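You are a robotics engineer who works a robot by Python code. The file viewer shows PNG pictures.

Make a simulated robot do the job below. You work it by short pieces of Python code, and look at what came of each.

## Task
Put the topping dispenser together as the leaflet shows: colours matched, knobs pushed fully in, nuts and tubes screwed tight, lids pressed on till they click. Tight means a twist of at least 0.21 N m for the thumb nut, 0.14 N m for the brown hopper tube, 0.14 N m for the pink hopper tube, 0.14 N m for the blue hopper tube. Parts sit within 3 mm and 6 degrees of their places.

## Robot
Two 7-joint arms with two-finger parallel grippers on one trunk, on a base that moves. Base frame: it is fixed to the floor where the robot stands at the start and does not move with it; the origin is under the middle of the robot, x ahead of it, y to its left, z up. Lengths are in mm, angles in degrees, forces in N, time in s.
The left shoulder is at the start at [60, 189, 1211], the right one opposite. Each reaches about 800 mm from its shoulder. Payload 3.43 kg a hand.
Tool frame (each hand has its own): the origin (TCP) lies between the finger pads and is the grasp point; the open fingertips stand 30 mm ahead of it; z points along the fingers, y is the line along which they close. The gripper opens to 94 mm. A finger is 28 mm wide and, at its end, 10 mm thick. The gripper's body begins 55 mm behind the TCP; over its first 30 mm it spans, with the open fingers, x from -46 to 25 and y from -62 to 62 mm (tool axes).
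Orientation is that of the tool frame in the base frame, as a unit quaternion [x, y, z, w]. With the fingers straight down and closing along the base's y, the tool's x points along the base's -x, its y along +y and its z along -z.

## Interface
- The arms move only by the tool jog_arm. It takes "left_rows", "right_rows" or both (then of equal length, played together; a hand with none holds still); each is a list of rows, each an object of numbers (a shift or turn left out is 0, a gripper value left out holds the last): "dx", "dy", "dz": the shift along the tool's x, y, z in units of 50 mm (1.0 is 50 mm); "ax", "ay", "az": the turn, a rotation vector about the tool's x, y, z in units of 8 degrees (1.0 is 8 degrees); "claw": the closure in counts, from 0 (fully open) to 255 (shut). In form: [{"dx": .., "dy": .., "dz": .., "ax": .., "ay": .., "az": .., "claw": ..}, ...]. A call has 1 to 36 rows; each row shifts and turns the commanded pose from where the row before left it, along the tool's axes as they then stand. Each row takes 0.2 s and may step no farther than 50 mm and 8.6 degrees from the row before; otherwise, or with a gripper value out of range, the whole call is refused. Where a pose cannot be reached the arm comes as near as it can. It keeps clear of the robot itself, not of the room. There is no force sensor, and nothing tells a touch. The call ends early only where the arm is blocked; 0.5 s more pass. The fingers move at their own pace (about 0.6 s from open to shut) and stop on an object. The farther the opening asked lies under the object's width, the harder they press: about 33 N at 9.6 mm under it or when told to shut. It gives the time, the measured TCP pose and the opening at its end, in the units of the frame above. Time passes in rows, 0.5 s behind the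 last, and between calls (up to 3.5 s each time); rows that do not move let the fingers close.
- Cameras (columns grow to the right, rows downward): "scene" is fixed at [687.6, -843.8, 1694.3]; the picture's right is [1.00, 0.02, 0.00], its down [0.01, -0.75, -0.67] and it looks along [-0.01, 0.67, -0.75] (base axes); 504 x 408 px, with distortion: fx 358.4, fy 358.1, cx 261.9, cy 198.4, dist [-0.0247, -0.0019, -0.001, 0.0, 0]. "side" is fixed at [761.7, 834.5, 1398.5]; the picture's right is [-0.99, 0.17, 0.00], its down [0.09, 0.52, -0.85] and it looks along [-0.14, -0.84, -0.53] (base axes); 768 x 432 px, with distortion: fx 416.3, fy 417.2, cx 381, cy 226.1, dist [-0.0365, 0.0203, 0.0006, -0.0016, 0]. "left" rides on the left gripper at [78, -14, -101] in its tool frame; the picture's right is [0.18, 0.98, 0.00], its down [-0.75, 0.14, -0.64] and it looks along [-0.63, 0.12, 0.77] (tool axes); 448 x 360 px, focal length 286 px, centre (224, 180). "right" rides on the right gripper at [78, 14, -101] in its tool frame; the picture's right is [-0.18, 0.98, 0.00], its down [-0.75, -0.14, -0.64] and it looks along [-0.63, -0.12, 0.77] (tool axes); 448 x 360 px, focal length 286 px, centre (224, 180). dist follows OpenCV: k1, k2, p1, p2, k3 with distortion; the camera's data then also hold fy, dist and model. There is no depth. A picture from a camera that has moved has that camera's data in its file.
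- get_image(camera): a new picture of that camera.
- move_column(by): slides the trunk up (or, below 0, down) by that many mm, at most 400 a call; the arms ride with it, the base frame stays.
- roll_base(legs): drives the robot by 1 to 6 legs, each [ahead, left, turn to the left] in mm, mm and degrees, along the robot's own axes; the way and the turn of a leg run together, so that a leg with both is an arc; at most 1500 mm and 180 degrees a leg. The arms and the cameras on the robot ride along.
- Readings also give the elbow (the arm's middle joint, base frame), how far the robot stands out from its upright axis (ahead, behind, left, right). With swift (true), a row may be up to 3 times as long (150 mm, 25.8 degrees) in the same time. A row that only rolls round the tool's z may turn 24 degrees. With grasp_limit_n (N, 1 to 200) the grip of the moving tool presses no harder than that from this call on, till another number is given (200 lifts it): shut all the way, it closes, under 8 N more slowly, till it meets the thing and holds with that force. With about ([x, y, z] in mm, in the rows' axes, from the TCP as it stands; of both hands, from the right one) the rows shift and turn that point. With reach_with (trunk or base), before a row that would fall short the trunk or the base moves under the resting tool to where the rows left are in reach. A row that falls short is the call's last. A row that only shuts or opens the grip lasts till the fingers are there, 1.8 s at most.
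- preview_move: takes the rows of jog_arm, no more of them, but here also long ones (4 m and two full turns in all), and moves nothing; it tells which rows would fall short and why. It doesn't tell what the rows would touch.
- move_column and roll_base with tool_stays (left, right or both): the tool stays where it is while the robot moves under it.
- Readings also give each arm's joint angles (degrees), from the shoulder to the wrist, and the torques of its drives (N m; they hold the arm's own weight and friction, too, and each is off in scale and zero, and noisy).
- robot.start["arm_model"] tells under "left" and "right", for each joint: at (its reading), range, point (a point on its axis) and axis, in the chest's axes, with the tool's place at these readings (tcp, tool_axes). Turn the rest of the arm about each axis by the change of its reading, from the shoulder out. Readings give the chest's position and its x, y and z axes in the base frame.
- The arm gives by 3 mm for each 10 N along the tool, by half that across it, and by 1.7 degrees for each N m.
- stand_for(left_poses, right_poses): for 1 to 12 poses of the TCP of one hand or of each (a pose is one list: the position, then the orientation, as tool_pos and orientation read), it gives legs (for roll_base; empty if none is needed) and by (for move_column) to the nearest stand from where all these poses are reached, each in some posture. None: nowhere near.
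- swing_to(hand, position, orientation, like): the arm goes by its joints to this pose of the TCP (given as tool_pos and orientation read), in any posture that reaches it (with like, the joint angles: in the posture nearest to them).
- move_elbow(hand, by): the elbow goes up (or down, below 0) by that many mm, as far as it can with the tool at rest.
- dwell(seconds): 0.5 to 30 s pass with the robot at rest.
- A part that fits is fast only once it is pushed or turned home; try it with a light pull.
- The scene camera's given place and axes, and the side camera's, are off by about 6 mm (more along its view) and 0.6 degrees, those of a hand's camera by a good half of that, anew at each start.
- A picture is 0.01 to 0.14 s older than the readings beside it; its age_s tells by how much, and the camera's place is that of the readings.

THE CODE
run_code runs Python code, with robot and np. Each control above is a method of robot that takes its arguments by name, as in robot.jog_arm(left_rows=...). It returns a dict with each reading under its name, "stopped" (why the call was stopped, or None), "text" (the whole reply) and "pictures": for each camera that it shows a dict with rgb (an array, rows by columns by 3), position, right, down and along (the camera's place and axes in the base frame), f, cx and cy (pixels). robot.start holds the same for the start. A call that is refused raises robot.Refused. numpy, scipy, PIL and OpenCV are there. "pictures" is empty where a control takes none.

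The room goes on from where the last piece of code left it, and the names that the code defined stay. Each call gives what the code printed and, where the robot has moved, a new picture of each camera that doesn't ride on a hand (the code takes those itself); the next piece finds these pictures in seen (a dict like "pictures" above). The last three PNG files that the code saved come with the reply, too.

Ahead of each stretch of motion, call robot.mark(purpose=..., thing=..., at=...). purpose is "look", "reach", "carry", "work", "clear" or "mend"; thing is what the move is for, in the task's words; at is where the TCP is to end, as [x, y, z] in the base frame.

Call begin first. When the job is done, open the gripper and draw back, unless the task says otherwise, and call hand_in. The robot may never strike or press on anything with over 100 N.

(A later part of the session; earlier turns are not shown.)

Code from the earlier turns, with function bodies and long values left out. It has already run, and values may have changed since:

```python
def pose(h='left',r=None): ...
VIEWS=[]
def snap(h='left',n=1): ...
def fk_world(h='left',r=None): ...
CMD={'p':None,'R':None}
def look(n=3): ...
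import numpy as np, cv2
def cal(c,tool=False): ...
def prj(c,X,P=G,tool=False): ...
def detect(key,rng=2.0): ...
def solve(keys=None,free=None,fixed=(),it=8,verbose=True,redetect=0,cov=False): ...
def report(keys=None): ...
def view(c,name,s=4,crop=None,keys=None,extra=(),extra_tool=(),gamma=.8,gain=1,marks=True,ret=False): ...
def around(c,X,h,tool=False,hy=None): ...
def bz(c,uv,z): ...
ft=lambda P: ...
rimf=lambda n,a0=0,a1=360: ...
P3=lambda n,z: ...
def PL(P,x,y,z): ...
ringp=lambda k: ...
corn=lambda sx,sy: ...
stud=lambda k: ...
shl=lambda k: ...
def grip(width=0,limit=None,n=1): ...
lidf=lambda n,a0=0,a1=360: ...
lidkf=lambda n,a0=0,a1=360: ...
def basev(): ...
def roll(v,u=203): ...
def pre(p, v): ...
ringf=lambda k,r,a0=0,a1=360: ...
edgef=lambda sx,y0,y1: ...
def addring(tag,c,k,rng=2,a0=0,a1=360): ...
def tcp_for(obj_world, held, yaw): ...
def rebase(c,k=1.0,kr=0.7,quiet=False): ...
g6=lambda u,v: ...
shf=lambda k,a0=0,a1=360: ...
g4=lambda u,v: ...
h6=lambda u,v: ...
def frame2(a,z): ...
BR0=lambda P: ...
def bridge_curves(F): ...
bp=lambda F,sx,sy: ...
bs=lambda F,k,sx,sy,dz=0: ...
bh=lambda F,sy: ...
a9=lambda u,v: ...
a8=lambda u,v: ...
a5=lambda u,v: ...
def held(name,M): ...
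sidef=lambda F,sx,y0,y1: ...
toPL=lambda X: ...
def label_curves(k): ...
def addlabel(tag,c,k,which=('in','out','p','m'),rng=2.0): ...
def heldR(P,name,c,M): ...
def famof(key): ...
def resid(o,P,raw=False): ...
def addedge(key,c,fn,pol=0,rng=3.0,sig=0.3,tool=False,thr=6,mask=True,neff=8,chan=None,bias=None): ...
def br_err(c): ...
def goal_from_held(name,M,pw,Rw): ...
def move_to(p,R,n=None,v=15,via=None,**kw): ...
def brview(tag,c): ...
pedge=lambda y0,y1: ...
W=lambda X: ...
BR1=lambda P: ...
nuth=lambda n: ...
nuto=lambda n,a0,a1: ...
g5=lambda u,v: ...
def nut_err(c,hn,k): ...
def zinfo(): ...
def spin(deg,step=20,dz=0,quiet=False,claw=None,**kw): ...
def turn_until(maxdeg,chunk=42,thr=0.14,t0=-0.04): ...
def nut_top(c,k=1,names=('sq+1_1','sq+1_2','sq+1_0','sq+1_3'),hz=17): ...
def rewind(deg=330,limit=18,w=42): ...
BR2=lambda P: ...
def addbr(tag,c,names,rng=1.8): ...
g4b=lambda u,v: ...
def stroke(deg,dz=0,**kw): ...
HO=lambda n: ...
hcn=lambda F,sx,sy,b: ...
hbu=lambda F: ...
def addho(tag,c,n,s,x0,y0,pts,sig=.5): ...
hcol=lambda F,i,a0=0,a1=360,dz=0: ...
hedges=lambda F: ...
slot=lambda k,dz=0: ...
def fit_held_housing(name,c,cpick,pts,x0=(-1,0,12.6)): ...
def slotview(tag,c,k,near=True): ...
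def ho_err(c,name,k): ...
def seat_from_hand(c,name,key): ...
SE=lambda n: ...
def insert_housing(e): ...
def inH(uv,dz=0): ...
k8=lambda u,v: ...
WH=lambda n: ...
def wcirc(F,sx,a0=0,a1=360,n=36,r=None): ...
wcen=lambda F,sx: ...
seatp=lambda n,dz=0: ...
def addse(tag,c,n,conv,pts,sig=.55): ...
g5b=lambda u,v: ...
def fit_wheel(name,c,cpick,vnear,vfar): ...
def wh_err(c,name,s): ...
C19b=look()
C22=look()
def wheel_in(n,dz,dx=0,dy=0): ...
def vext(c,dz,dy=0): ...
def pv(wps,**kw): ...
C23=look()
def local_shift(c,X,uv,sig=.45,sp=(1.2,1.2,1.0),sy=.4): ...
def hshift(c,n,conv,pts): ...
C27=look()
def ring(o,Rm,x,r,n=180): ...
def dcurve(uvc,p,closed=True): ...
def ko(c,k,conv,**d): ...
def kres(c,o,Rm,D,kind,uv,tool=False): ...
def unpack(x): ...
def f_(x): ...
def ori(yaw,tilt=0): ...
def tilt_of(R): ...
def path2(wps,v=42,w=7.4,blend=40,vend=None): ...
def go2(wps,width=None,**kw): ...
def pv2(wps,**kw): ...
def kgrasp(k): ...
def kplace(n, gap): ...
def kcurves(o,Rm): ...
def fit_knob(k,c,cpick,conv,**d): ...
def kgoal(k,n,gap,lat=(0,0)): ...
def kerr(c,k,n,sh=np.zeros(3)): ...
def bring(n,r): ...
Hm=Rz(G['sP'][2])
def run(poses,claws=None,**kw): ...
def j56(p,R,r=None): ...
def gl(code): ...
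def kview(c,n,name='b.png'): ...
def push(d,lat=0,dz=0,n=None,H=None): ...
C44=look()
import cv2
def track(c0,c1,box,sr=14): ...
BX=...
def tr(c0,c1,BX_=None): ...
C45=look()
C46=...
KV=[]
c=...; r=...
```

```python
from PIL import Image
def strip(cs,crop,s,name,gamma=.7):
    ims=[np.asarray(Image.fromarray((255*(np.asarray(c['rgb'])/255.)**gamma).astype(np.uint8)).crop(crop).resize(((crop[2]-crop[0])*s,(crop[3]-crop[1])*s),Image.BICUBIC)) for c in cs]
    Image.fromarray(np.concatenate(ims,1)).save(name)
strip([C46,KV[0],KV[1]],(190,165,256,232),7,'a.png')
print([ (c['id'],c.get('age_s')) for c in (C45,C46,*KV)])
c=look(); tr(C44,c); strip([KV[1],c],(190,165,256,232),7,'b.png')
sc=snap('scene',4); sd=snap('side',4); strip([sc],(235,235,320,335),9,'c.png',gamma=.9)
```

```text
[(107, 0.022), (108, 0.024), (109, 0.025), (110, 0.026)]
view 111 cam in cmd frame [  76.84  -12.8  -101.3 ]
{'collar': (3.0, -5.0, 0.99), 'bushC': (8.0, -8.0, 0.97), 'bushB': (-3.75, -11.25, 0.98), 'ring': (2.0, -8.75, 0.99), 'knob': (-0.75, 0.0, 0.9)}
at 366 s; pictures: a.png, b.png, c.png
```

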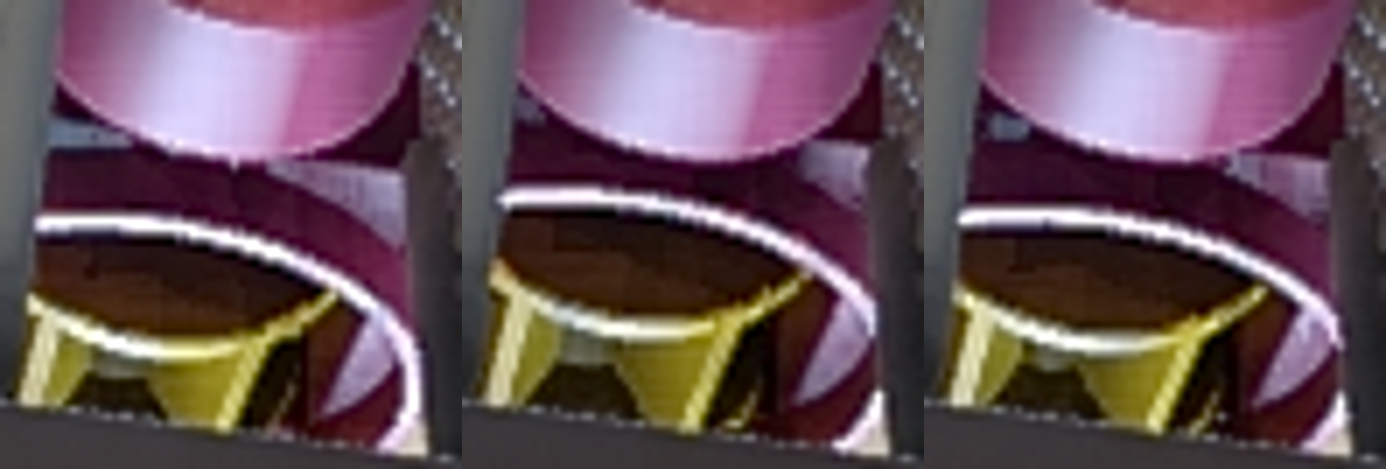

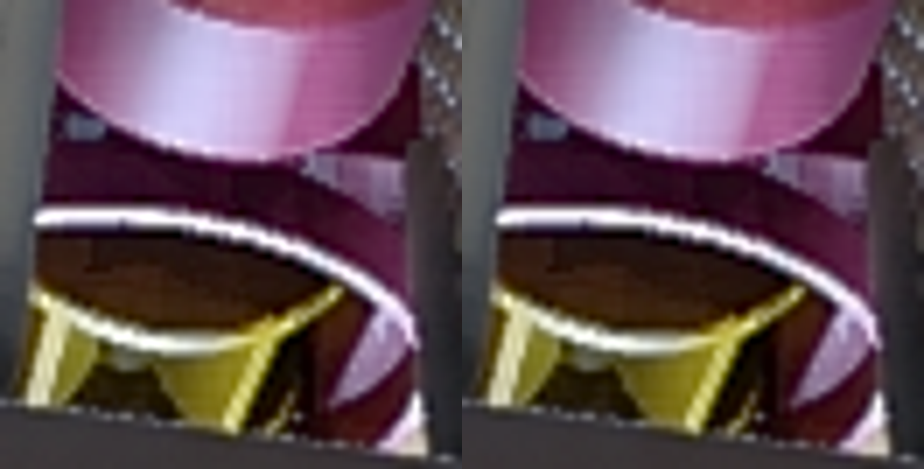

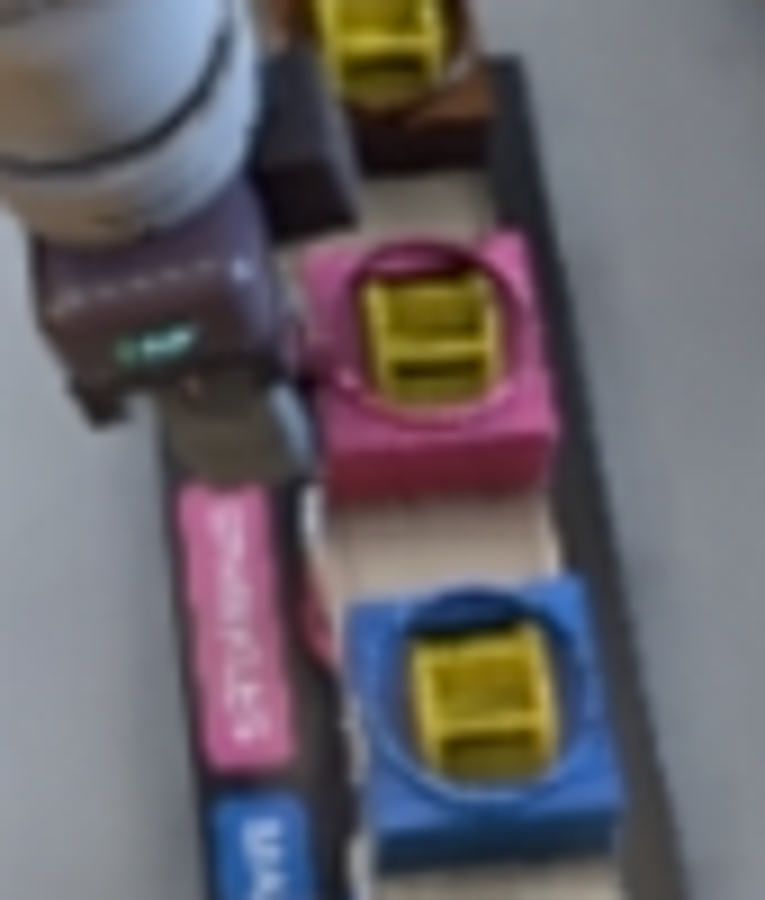

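```python
robot.mark(purpose='work',thing='light pull on the pink knob',at=[float(x) for x in CMD['p']-Hm[:,0]*7])
r=push(-7,n=3); c=look(); KV.append(c); kerr(c,'P','sP'); tr(C44,c)
strip([C46,KV[1],c],(190,165,256,232),7,'a.png')
```

```text
t 367.3 dev [ 0.57  1.17 -0.34] tau [-0.11, -19.75, -11.33, -4.67, -0.09, -0.1, -0.08] q5 162.5 w 30.5
view 114 cam in cmd frame [ 74.81 -12.88 -99.6 ]
tip [50.03  0.38  1.37] boss [-0.78  0.3  -0.08]
{'collar': (1.25, -6.75, 0.98), 'bushC': (3.0, -4.25, 0.99), 'bushB': (-3.0, -6.25, 0.99), 'ring': (0.5, -5.0, 0.98), 'knob': (-0.75, 0.0, 0.94)}
at 367 s; pictures: scene, side, a.png
```

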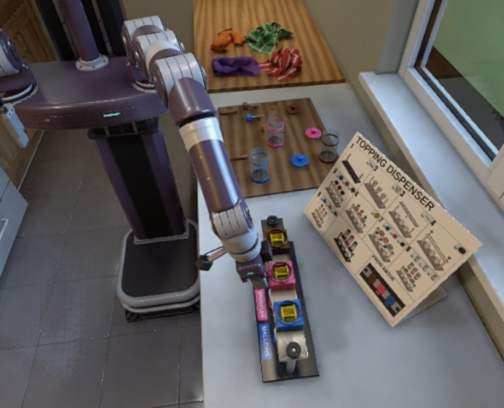

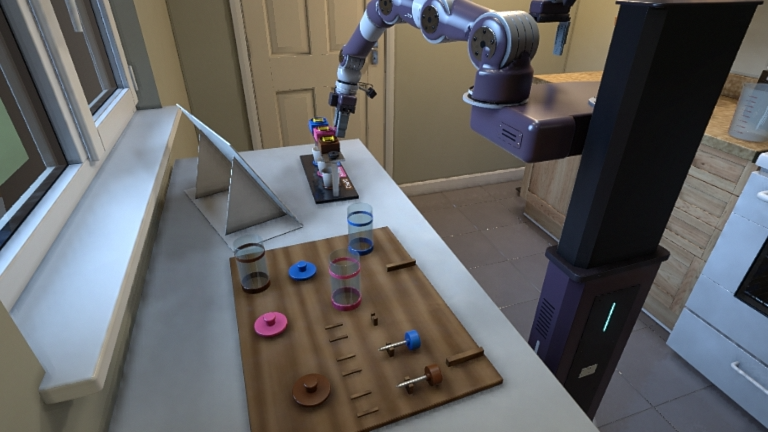

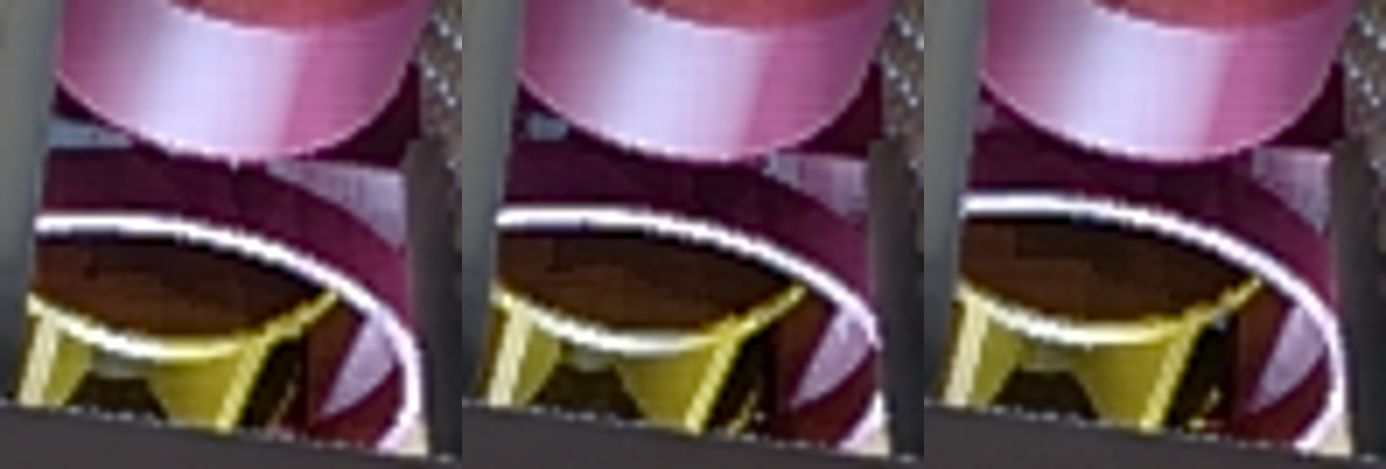

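```python
r=push(-3,n=2); c=look(); KV.append(c); kerr(c,'P','sP'); tr(C44,c)
strip([KV[0],KV[2],c],(190,165,256,232),7,'a.png')
```

```text
t 367.9 dev [-0.37  0.96 -0.72] tau [-0.2, -19.86, -11.29, -4.71, -0.17, -0.07, -0.04] q5 162.4 w 30.5
view 115 cam in cmd frame [  76.66  -12.55 -100.02]
tip [45.68  0.55  1.05] boss [-5.13  0.48 -0.43]
{'collar': (1.0, -1.0, 0.99), 'bushC': (0.5, -0.25, 0.99), 'bushB': (0.5, -0.5, 0.99), 'ring': (0.5, -0.25, 0.99), 'knob': (0.0, 0.0, 1.0)}
at 368 s; pictures: scene, side, a.png
```

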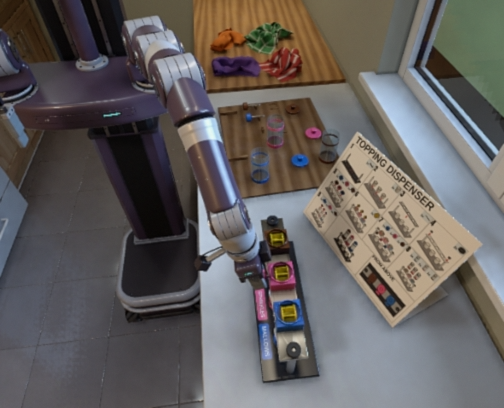

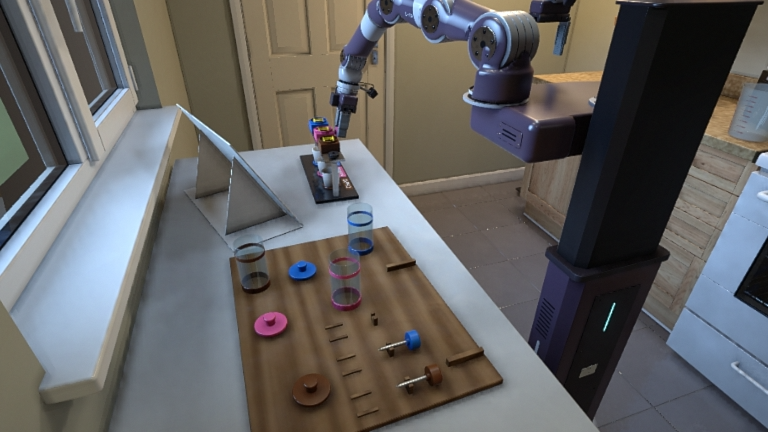

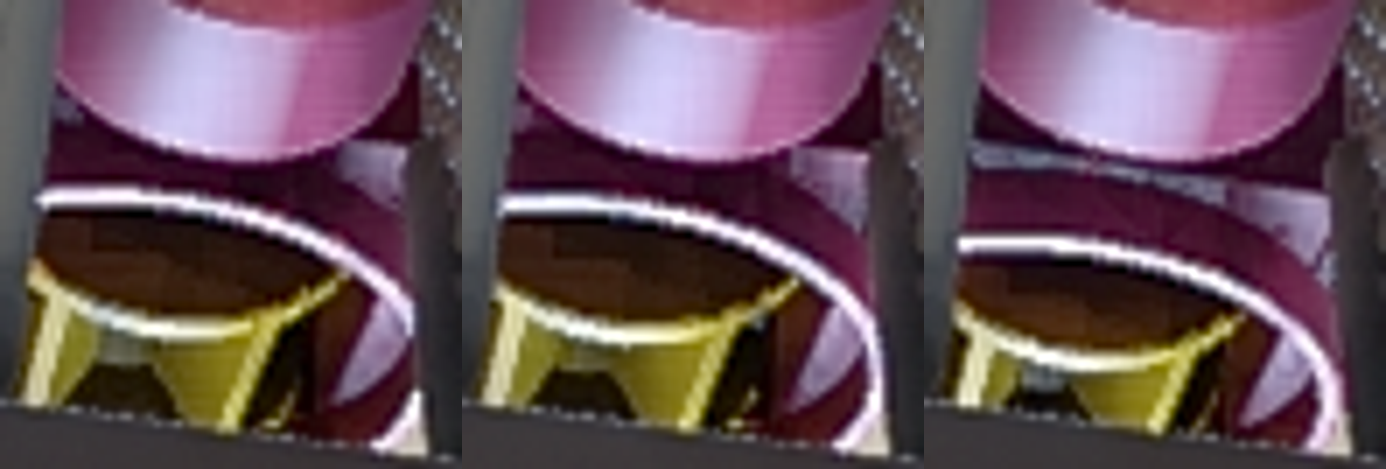

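```python
LC=np.array([[808,-126,822],[938,-55,1084],[1135,-428,1083]],float); LC=np.vstack([LC,LC[0]+LC[2]-LC[1]])
cand=[]
VV=VIEWS.values() if isinstance(VIEWS,dict) else VIEWS
for c in VV:
    try:
        cc=cal(c); ctr=LC.mean(0); dd=ctr-cc['position']
        if dd@cc['along']<=0: continue
        uv=prj(c,np.array([ctr]))[0]; h_,w_=np.asarray(c['rgb']).shape[:2]
        if 0<uv[0]<w_ and 0<uv[1]<h_: cand.append((c['id'],c.get('name'),c.get('cam'),round(np.linalg.norm(dd)),uv.round(),w_))
    except Exception as ex: pass
for x in cand: print(x)
import os; print(sorted(os.listdir('.'))[:60])
```

```text
(1, 'scene', None, 979, array([374., 225.]), 504)
(2, 'side', None, 1221, array([237., 163.]), 768)
(5, 'left', None, 666, array([441., 184.]), 448)
(27, 'scene', None, 979, array([374., 225.]), 504)
(29, 'scene', None, 979, array([374., 225.]), 504)
(38, 'left', None, 367, array([110., 320.]), 448)
(41, 'side', None, 1221, array([237., 163.]), 768)
(44, 'left', None, 374, array([239., 338.]), 448)
(45, 'left', None, 371, array([284., 335.]), 448)
(46, 'left', None, 401, array([161., 289.]), 448)
(48, 'side', None, 1221, array([237., 163.]), 768)
(56, 'left', None, 425, array([152., 351.]), 448)
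(102, 'left', None, 513, array([255., 315.]), 448)
(103, 'left', None, 492, array([259., 311.]), 448)
(104, 'left', None, 482, array([260., 307.]), 448)
(105, 'left', None, 474, array([263., 301.]), 448)
(106, 'left', None, 463, array([265., 298.]), 448)
(107, 'left', None, 459, array([267., 298.]), 448)
(108, 'left', None, 458, array([267., 298.]), 448)
(109, 'left', None, 456, array([267., 297.]), 448)
(110, 'left', None, 455, array([268., 297.]), 448)
(111, 'left', None, 455, array([268., 297.]), 448)
(112, 'scene', None, 979, array([374., 225.]), 504)
(113, 'side', None, 1221, array([237., 163.]), 768)
(114, 'left', None, 459, array([266., 298.]), 448)
(115, 'left', None, 463, array([265., 299.]), 448)
['.link', '.mark', '.new', '.shown', 'a.png', 'b.png', 'c.png', 'now.json', 'pics', 'printed.txt']
at 368 s; pictures: none, as the robot has not moved
```

```python
byid={c['id']:c for c in (VIEWS.values() if isinstance(VIEWS,dict) else VIEWS)}
def rect(c,name,W_=1300,H_=900):
    s_,t_=np.meshgrid(np.linspace(-.03,1.03,W_),np.linspace(-.03,1.03,H_)); X=LC[1]+s_[...,None]*(LC[2]-LC[1])+t_[...,None]*(LC[0]-LC[1])
    uv=prj(c,X.reshape(-1,3)).reshape(H_,W_,2).astype(np.float32)
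    Image.fromarray(cv2.remap(np.asarray(c['rgb']).astype(np.uint8),uv[...,0]-.5,uv[...,1]-.5,cv2.INTER_CUBIC)).save(name)
rect(snap('scene',12),'a.png'); view(byid[46],'b.png',3,marks=False); view(byid[38],'c.png',3,marks=False)
```

```text
at 368 s; pictures: a.png, b.png, c.png
```

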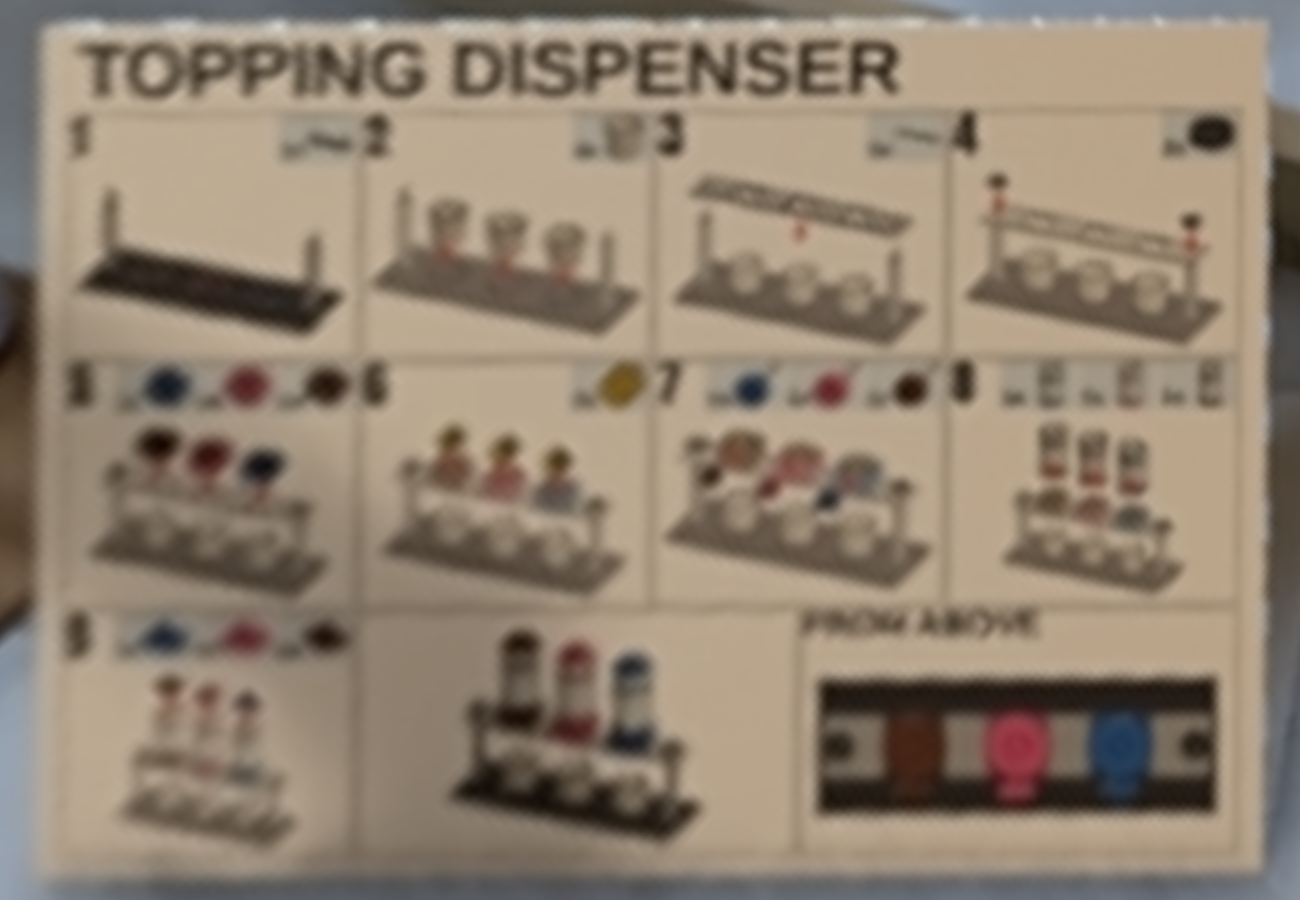

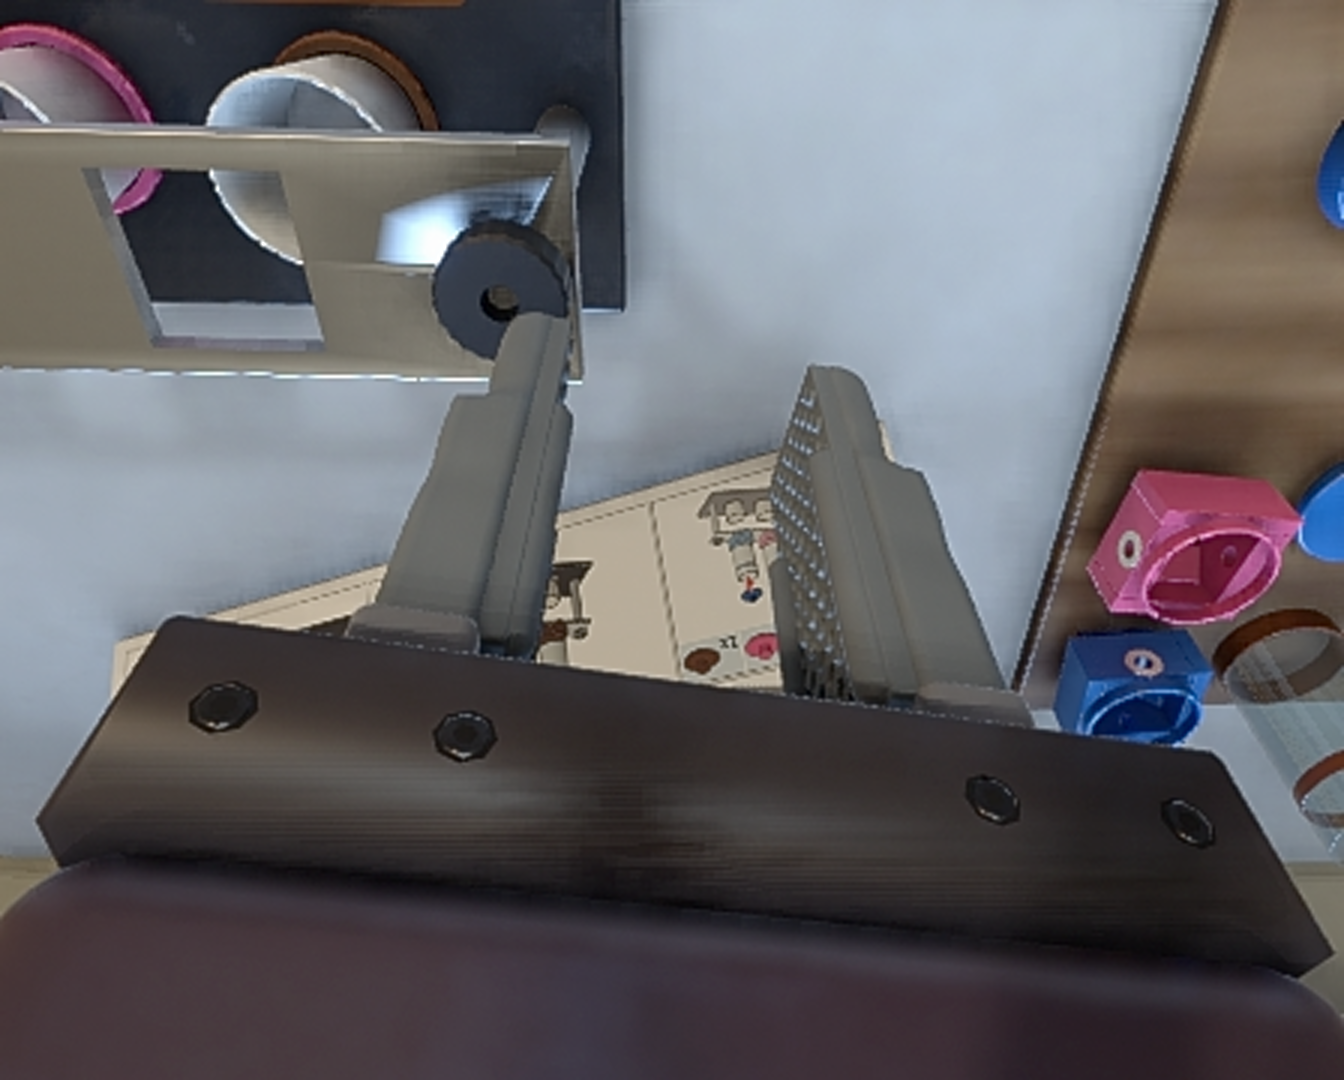

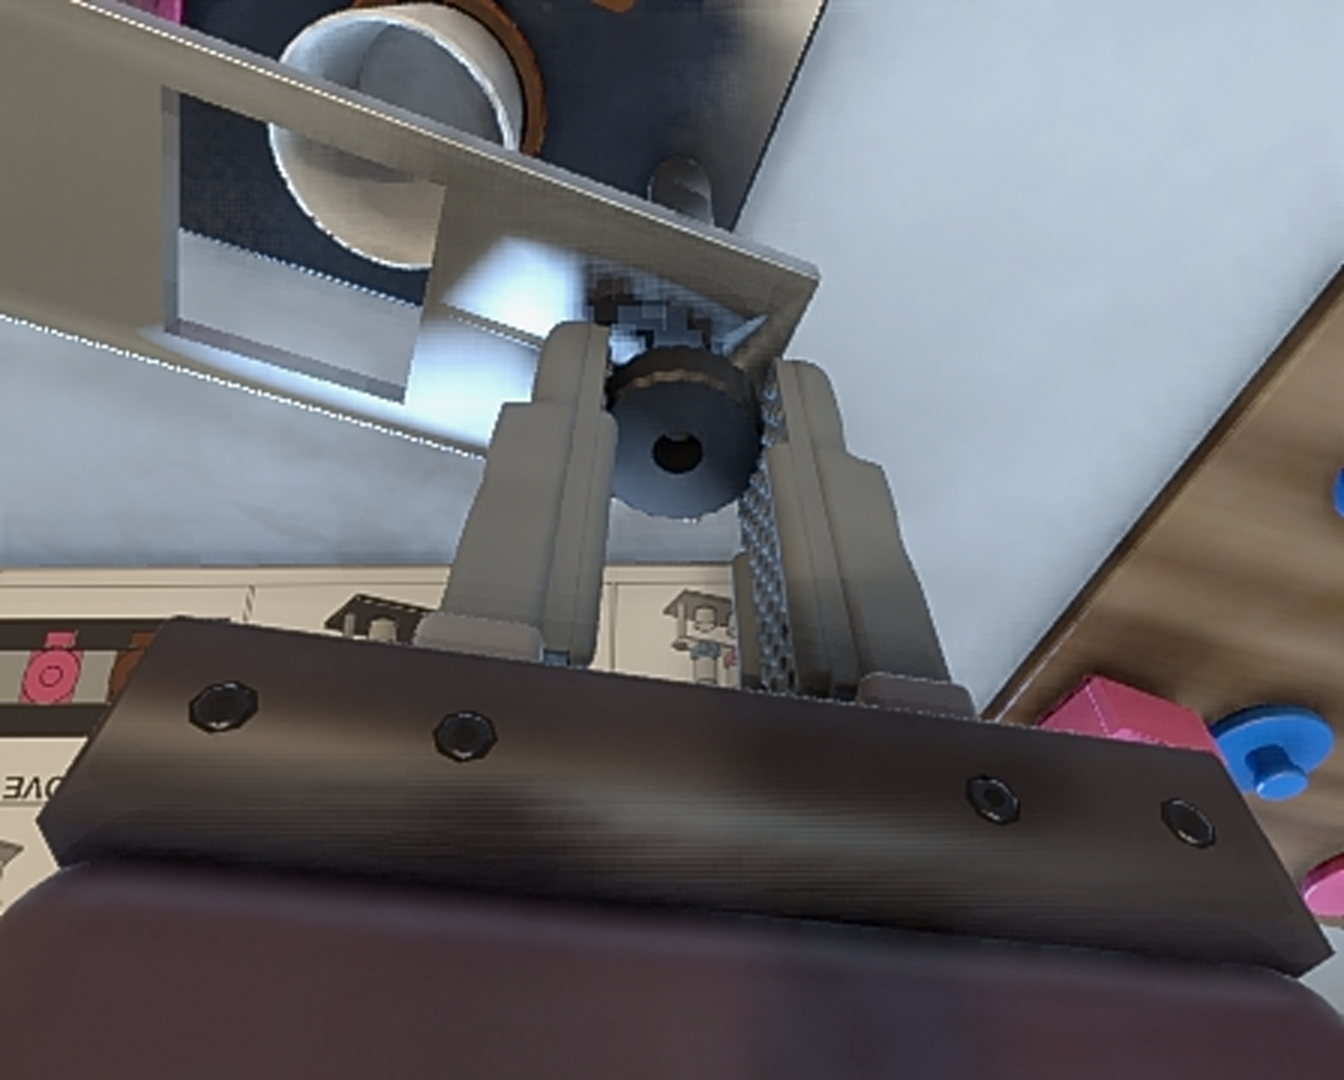

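```python
def rectp(c,s0=.58,s1=1.0,t0=.72,t1=1.0,W_=1100):
    Ls,Lt=np.linalg.norm(LC[2]-LC[1]),np.linalg.norm(LC[0]-LC[1]); H_=int(W_*(t1-t0)*Lt/((s1-s0)*Ls))
    s_,t_=np.meshgrid(np.linspace(s0,s1,W_),np.linspace(t0,t1,H_)); X=LC[1]+s_[...,None]*(LC[2]-LC[1])+t_[...,None]*(LC[0]-LC[1])
    uv=prj(c,X.reshape(-1,3)).reshape(H_,W_,2).astype(np.float32)
    im=cv2.remap(np.asarray(c['rgb']).astype(np.uint8),uv[...,0]-.5,uv[...,1]-.5,cv2.INTER_CUBIC); return (255*(im/255.)**.7).astype(np.uint8)
Image.fromarray(np.concatenate([rectp(c) for c in (C19b,C22)],0)).save('a.png')
Image.fromarray(np.concatenate([rectp(c) for c in (C23,C27)],0)).save('b.png')
```

```text
at 368 s; pictures: a.png, b.png
```

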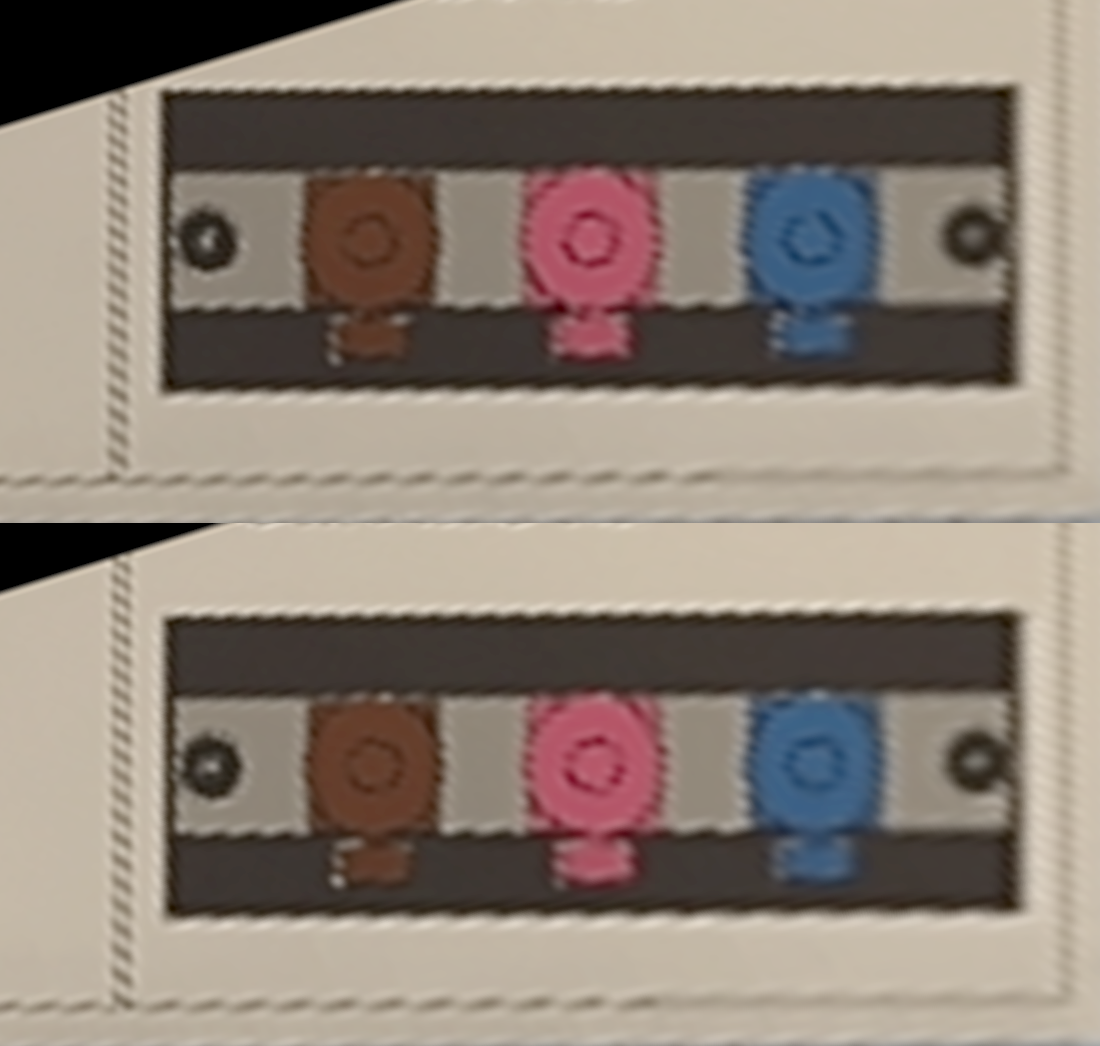

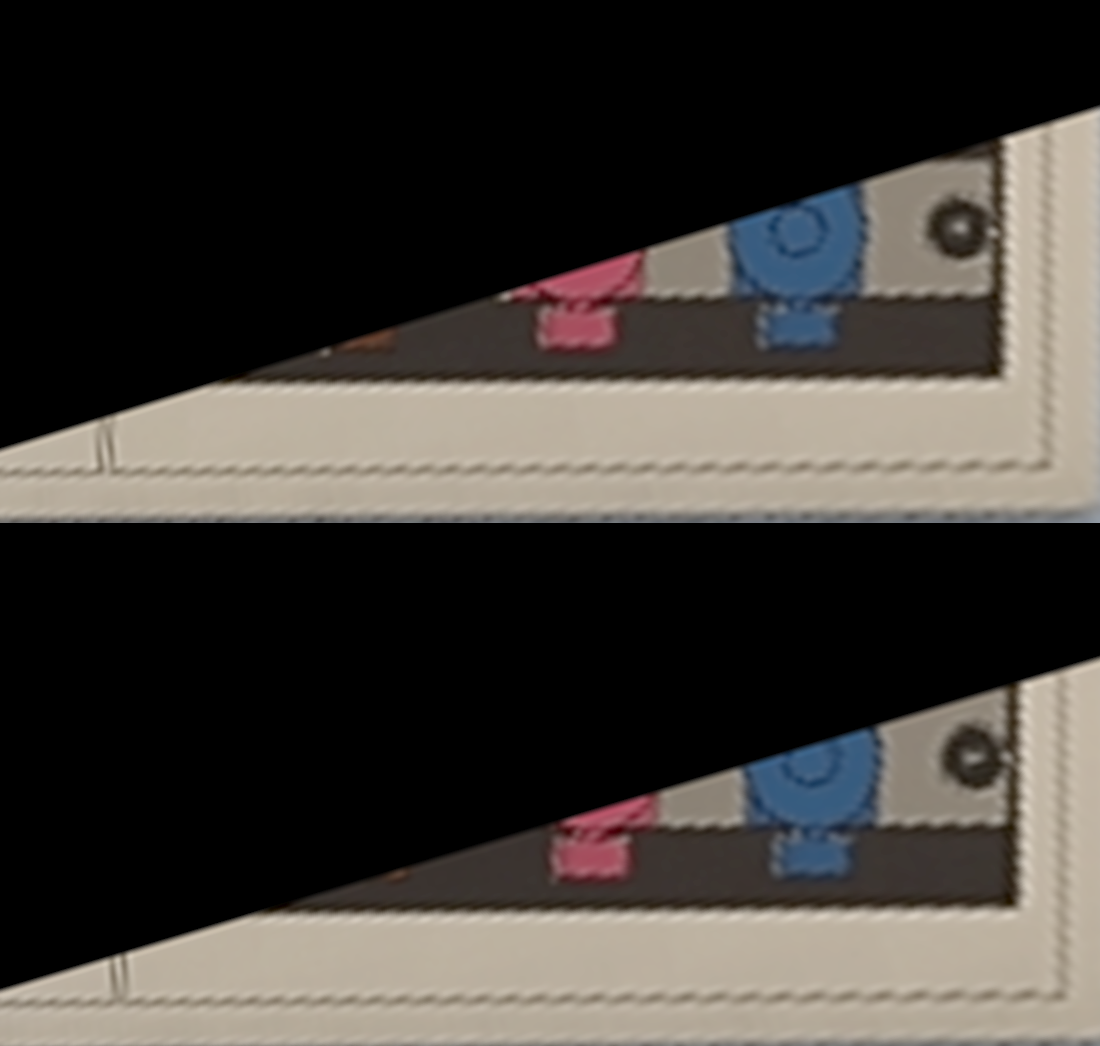

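```python
def ecc(c0,c1,box):
    x0_,y0_,x1_,y1_=box; a=np.asarray(c0['rgb'],np.float32).mean(2); b=np.asarray(c1['rgb'],np.float32).mean(2)
    W_=np.array([[1,0,x0_],[0,1,y0_]],np.float32)
    cc,W_=cv2.findTransformECC(a[y0_:y1_,x0_:x1_].copy(),b,W_,cv2.MOTION_TRANSLATION,(3,100,1e-6),None,3); return (round(float(W_[0,2]-x0_),2),round(float(W_[1,2]-y0_),2),round(cc,3))
byid={c['id']:c for c in (VIEWS.values() if isinstance(VIEWS,dict) else VIEWS)}
S0=snap('scene',8); S1=byid[112]
SB=dict(blue=(270,296,308,336),nut=(280,338,306,362),plate=(255,360,322,386),pink=(274,258,300,292),leaf=(360,260,410,320))
print({k:ecc(S0,S1,b) for k,b in SB.items()})
```

```text
{'blue': (-0.02, -0.0, 0.994), 'nut': (-0.11, -0.02, 0.997), 'plate': (-0.03, 0.02, 0.999), 'pink': (0.65, -0.09, 0.91), 'leaf': (0.01, 0.01, 0.999)}
at 368 s; pictures: none, as the robot has not moved
```

```python
robot.mark(purpose='work',thing='pink knob pushed fully in',at=[float(x) for x in CMD['p']+Hm[:,0]*10])
r=push(11.8,n=5); c=look(); KV.append(c); kerr(c,'P','sP'); tr(C44,c)
S2=snap('scene',6); print({k:ecc(S0,S2,b) for k,b in SB.items()})
strip([KV[0],KV[1],c],(190,165,256,232),7,'a.png')
```

```text
t 369.1 dev [-4.04  1.35 -0.45] tau [3.59, -19.9, -11.51, -5.07, -1.13, 0.04, -0.02] q5 163.2 w 30.8
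view 118 cam in cmd frame [  78.98  -13.23 -101.69]
tip [53.96  0.32  1.25] boss [ 3.14  0.31 -0.03]
{'collar': (3.75, -6.75, 0.98), 'bushC': (8.5, -7.5, 0.97), 'bushB': (-3.25, -11.0, 0.97), 'ring': (2.5, -8.5, 0.99), 'knob': (-0.5, -1.0, 0.92)}
{'blue': (-0.03, -0.02, 0.994), 'nut': (-0.09, -0.03, 0.997), 'plate': (-0.06, 0.02, 0.999), 'pink': (0.46, -0.07, 0.935), 'leaf': (0.01, 0.01, 0.999)}
at 369 s; pictures: scene, side, a.png
```

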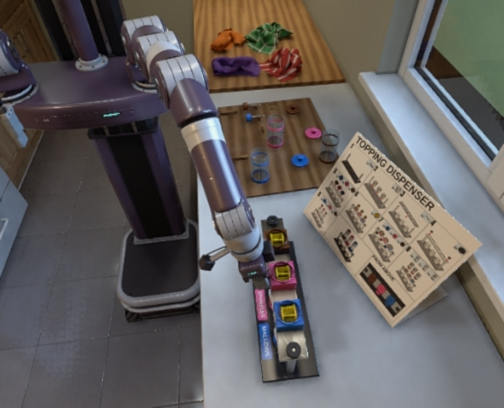

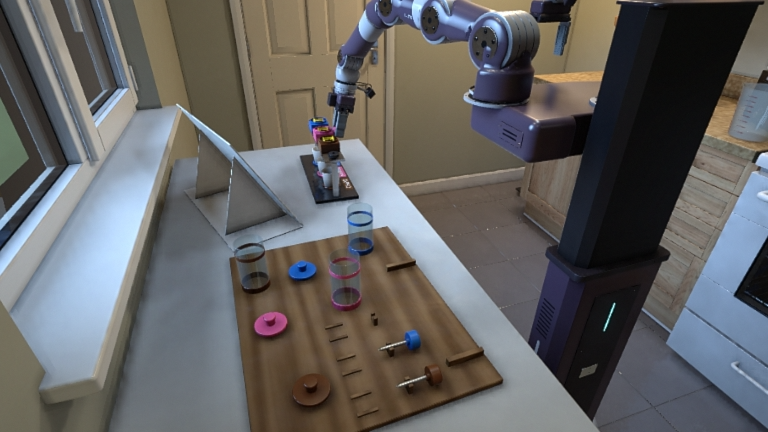

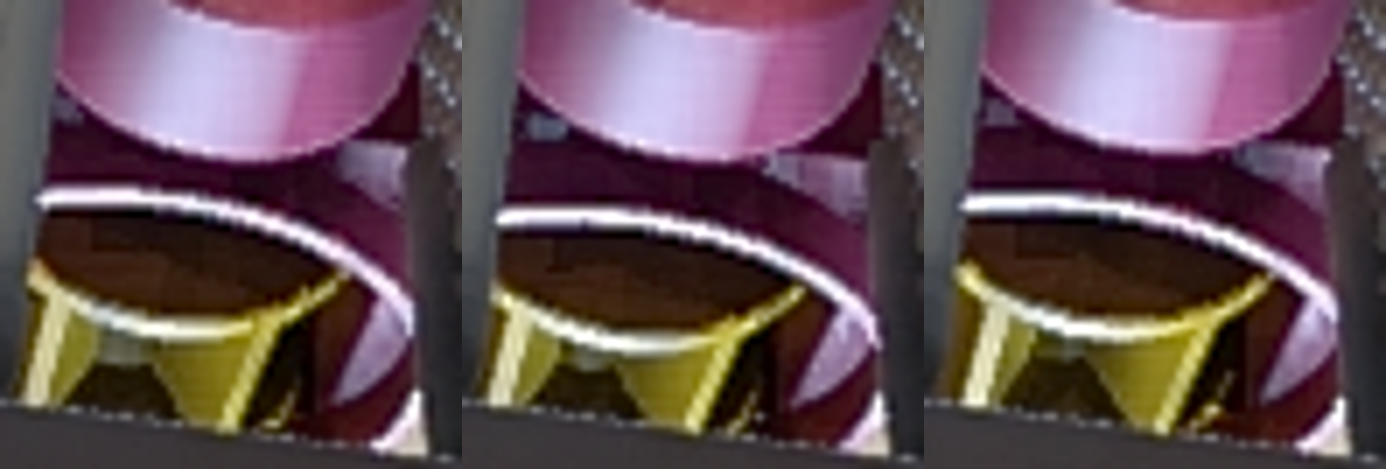

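```python
r=move_to(CMD['p']+Hm@np.array([3.6,0,0]),CMD['R'],n=3,grasp_limit_n=200); c=look(); KV.append(c); kerr(c,'P','sP'); tr(C44,c)
S2=snap('scene',6); print({k:ecc(S0,S2,b) for k,b in SB.items()})
strip([KV[0],KV[-2],c],(190,165,256,232),7,'a.png')
```

```text
t 370.2 cmd [ 682.93 -441.82  989.99] 7.91 | read-cmd [-4.53  0.02  0.61] fk-cmd [-4.07  0.7   0.99] rot [ 0.12  0.35 -0.05] [-0.12  0.33 -0.03] w 30.6
    q [17.9, 80.0, -9.9, 60.3, 163.6, -46.5, -98.2] tau [6.43, -19.87, -11.62, -5.41, -1.96, 0.2, -0.04] chest [190.1, 66.9, 1290.2]
view 120 cam in cmd frame [  79.41  -13.37 -102.92]
tip [57.05 -0.28  2.18] boss [ 6.23 -0.23  1.01]
{'collar': (3.25, -6.0, 0.99), 'bushC': (8.75, -6.5, 0.96), 'bushB': (-4.0, -9.5, 0.97), 'ring': (3.25, -10.5, 0.98), 'knob': (-0.75, -1.0, 0.87)}
{'blue': (0.8, -0.25, 0.961), 'nut': (0.97, -0.37, 0.991), 'plate': (0.35, 0.19, 0.946), 'pink': (1.42, -0.22, 0.807), 'leaf': (0.01, 0.01, 0.999)}
at 370 s; pictures: scene, side, a.png
```

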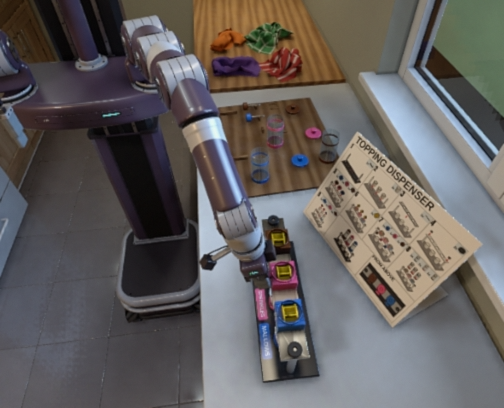

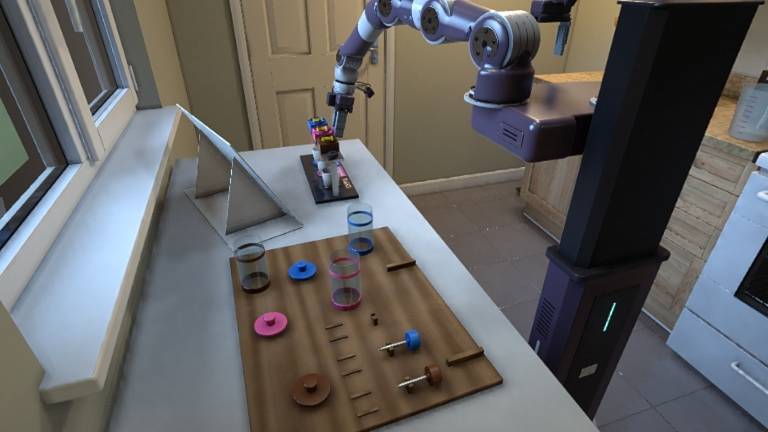

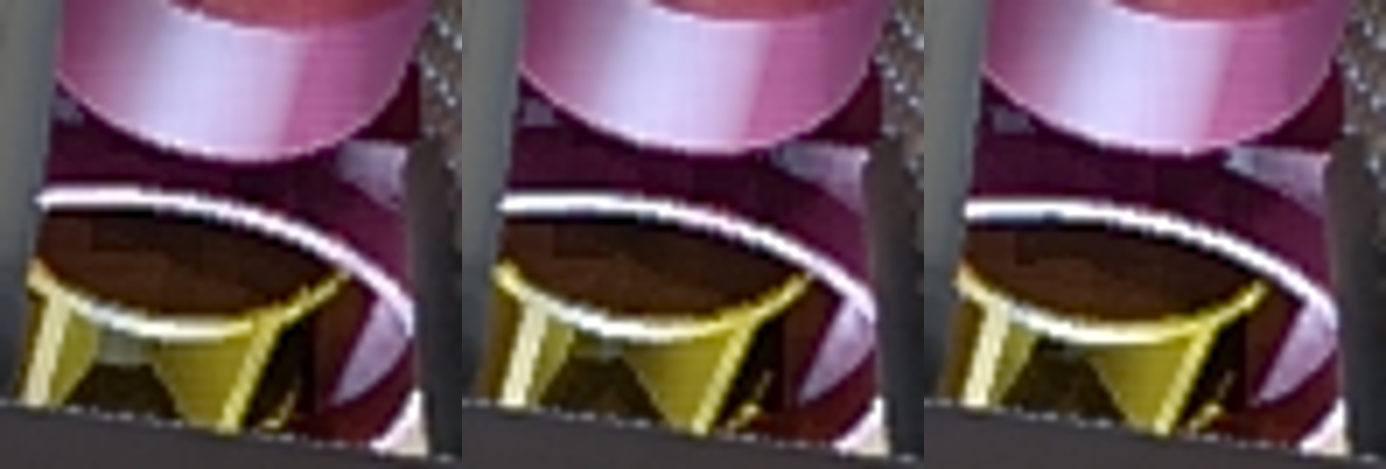

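```python
robot.mark(purpose='work',thing='light pull on the pink knob',at=[float(x) for x in CMD['p']-Hm[:,0]*14])
r=push(-12,n=5); c=look(); KV.append(c); kerr(c,'P','sP'); tr(C44,c)
S2=snap('scene',6); print({k:ecc(S0,S2,b) for k,b in SB.items()})
r=push(-2,n=2); c=look(); KV.append(c); kerr(c,'P','sP'); tr(C44,c)
strip([KV[-3],KV[-2],c],(190,165,256,232),7,'a.png')
```

```text
t 371.6 dev [1.23 1.38 0.07] tau [0.0, -19.49, -10.97, -4.53, -0.1, -0.08, -0.06] q5 162.2 w 30.6
view 122 cam in cmd frame [ 76.75 -13.68 -99.33]
tip [50.24  0.06  1.67] boss [-0.56  0.04 -0.01]
{'collar': (1.75, -3.75, 0.98), 'bushC': (4.25, -4.25, 0.99), 'bushB': (-2.0, -6.0, 0.99), 'ring': (1.5, -5.5, 0.98), 'knob': (-0.5, -1.0, 0.95)}
{'blue': (0.04, -0.04, 0.996), 'nut': (-0.08, -0.02, 0.997), 'plate': (0.01, -0.01, 0.999), 'pink': (0.47, -0.25, 0.939), 'leaf': (0.01, 0.0, 0.999)}
t 372.3 dev [0.41 1.36 0.11] tau [-0.13, -19.7, -10.89, -4.54, -0.11, -0.11, -0.05] q5 162.1 w 30.6
view 124 cam in cmd frame [ 76.88 -11.88 -99.97]
tip [47.69  0.71  1.88] boss [-3.12  0.73  0.21]
{'collar': (1.0, -1.5, 0.98), 'bushC': (1.5, -2.25, 0.99), 'bushB': (-1.25, -3.0, 0.99), 'ring': (0.5, -3.0, 0.98), 'knob': (0.0, -1.25, 0.98)}
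at 372 s; pictures: scene, side, a.png
```

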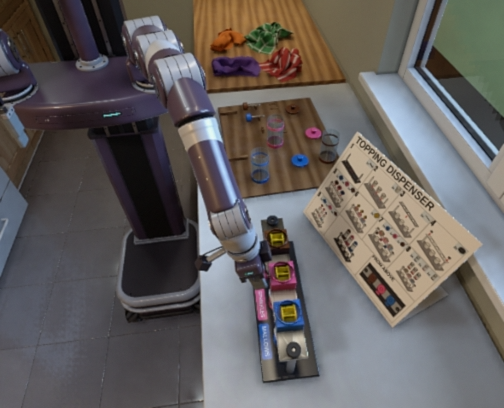

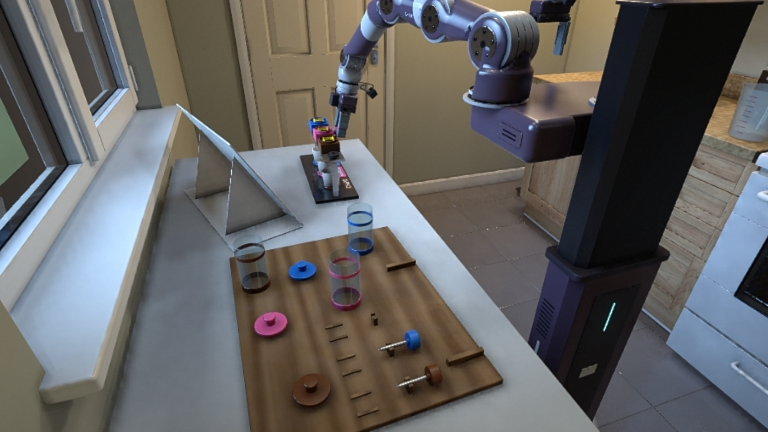

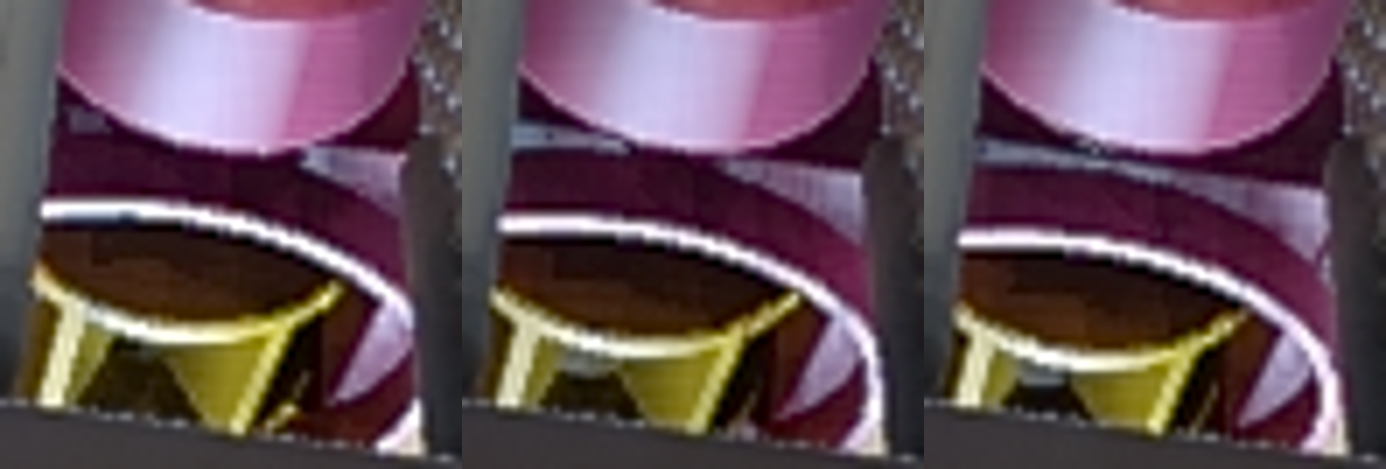

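```python
robot.mark(purpose='work',thing='pink knob pushed fully in',at=[float(x) for x in CMD['p']+Hm[:,0]*7])
r=push(7.6,dz=-.3,n=4); c=look(); KV.append(c); kerr(c,'P','sP'); tr(C44,c)
strip([KV[0],KV[4],c],(190,165,256,232),7,'a.png')
```

```text
t 373.2 dev [-1.43  1.88 -0.72] tau [1.73, -19.16, -10.96, -4.45, -0.47, -0.01, -0.04] q5 162.4 w 30.6
view 125 cam in cmd frame [ 77.84 -11.89 -99.58]
tip [53.68  1.05  0.78] boss [ 2.88  1.02 -0.87]
{'collar': (2.75, -6.25, 0.98), 'bushC': (7.75, -6.25, 0.97), 'bushB': (-5.0, -9.75, 0.97), 'ring': (2.0, -9.0, 0.99), 'knob': (-0.5, -1.0, 0.92)}
at 373 s; pictures: scene, side, a.png
```

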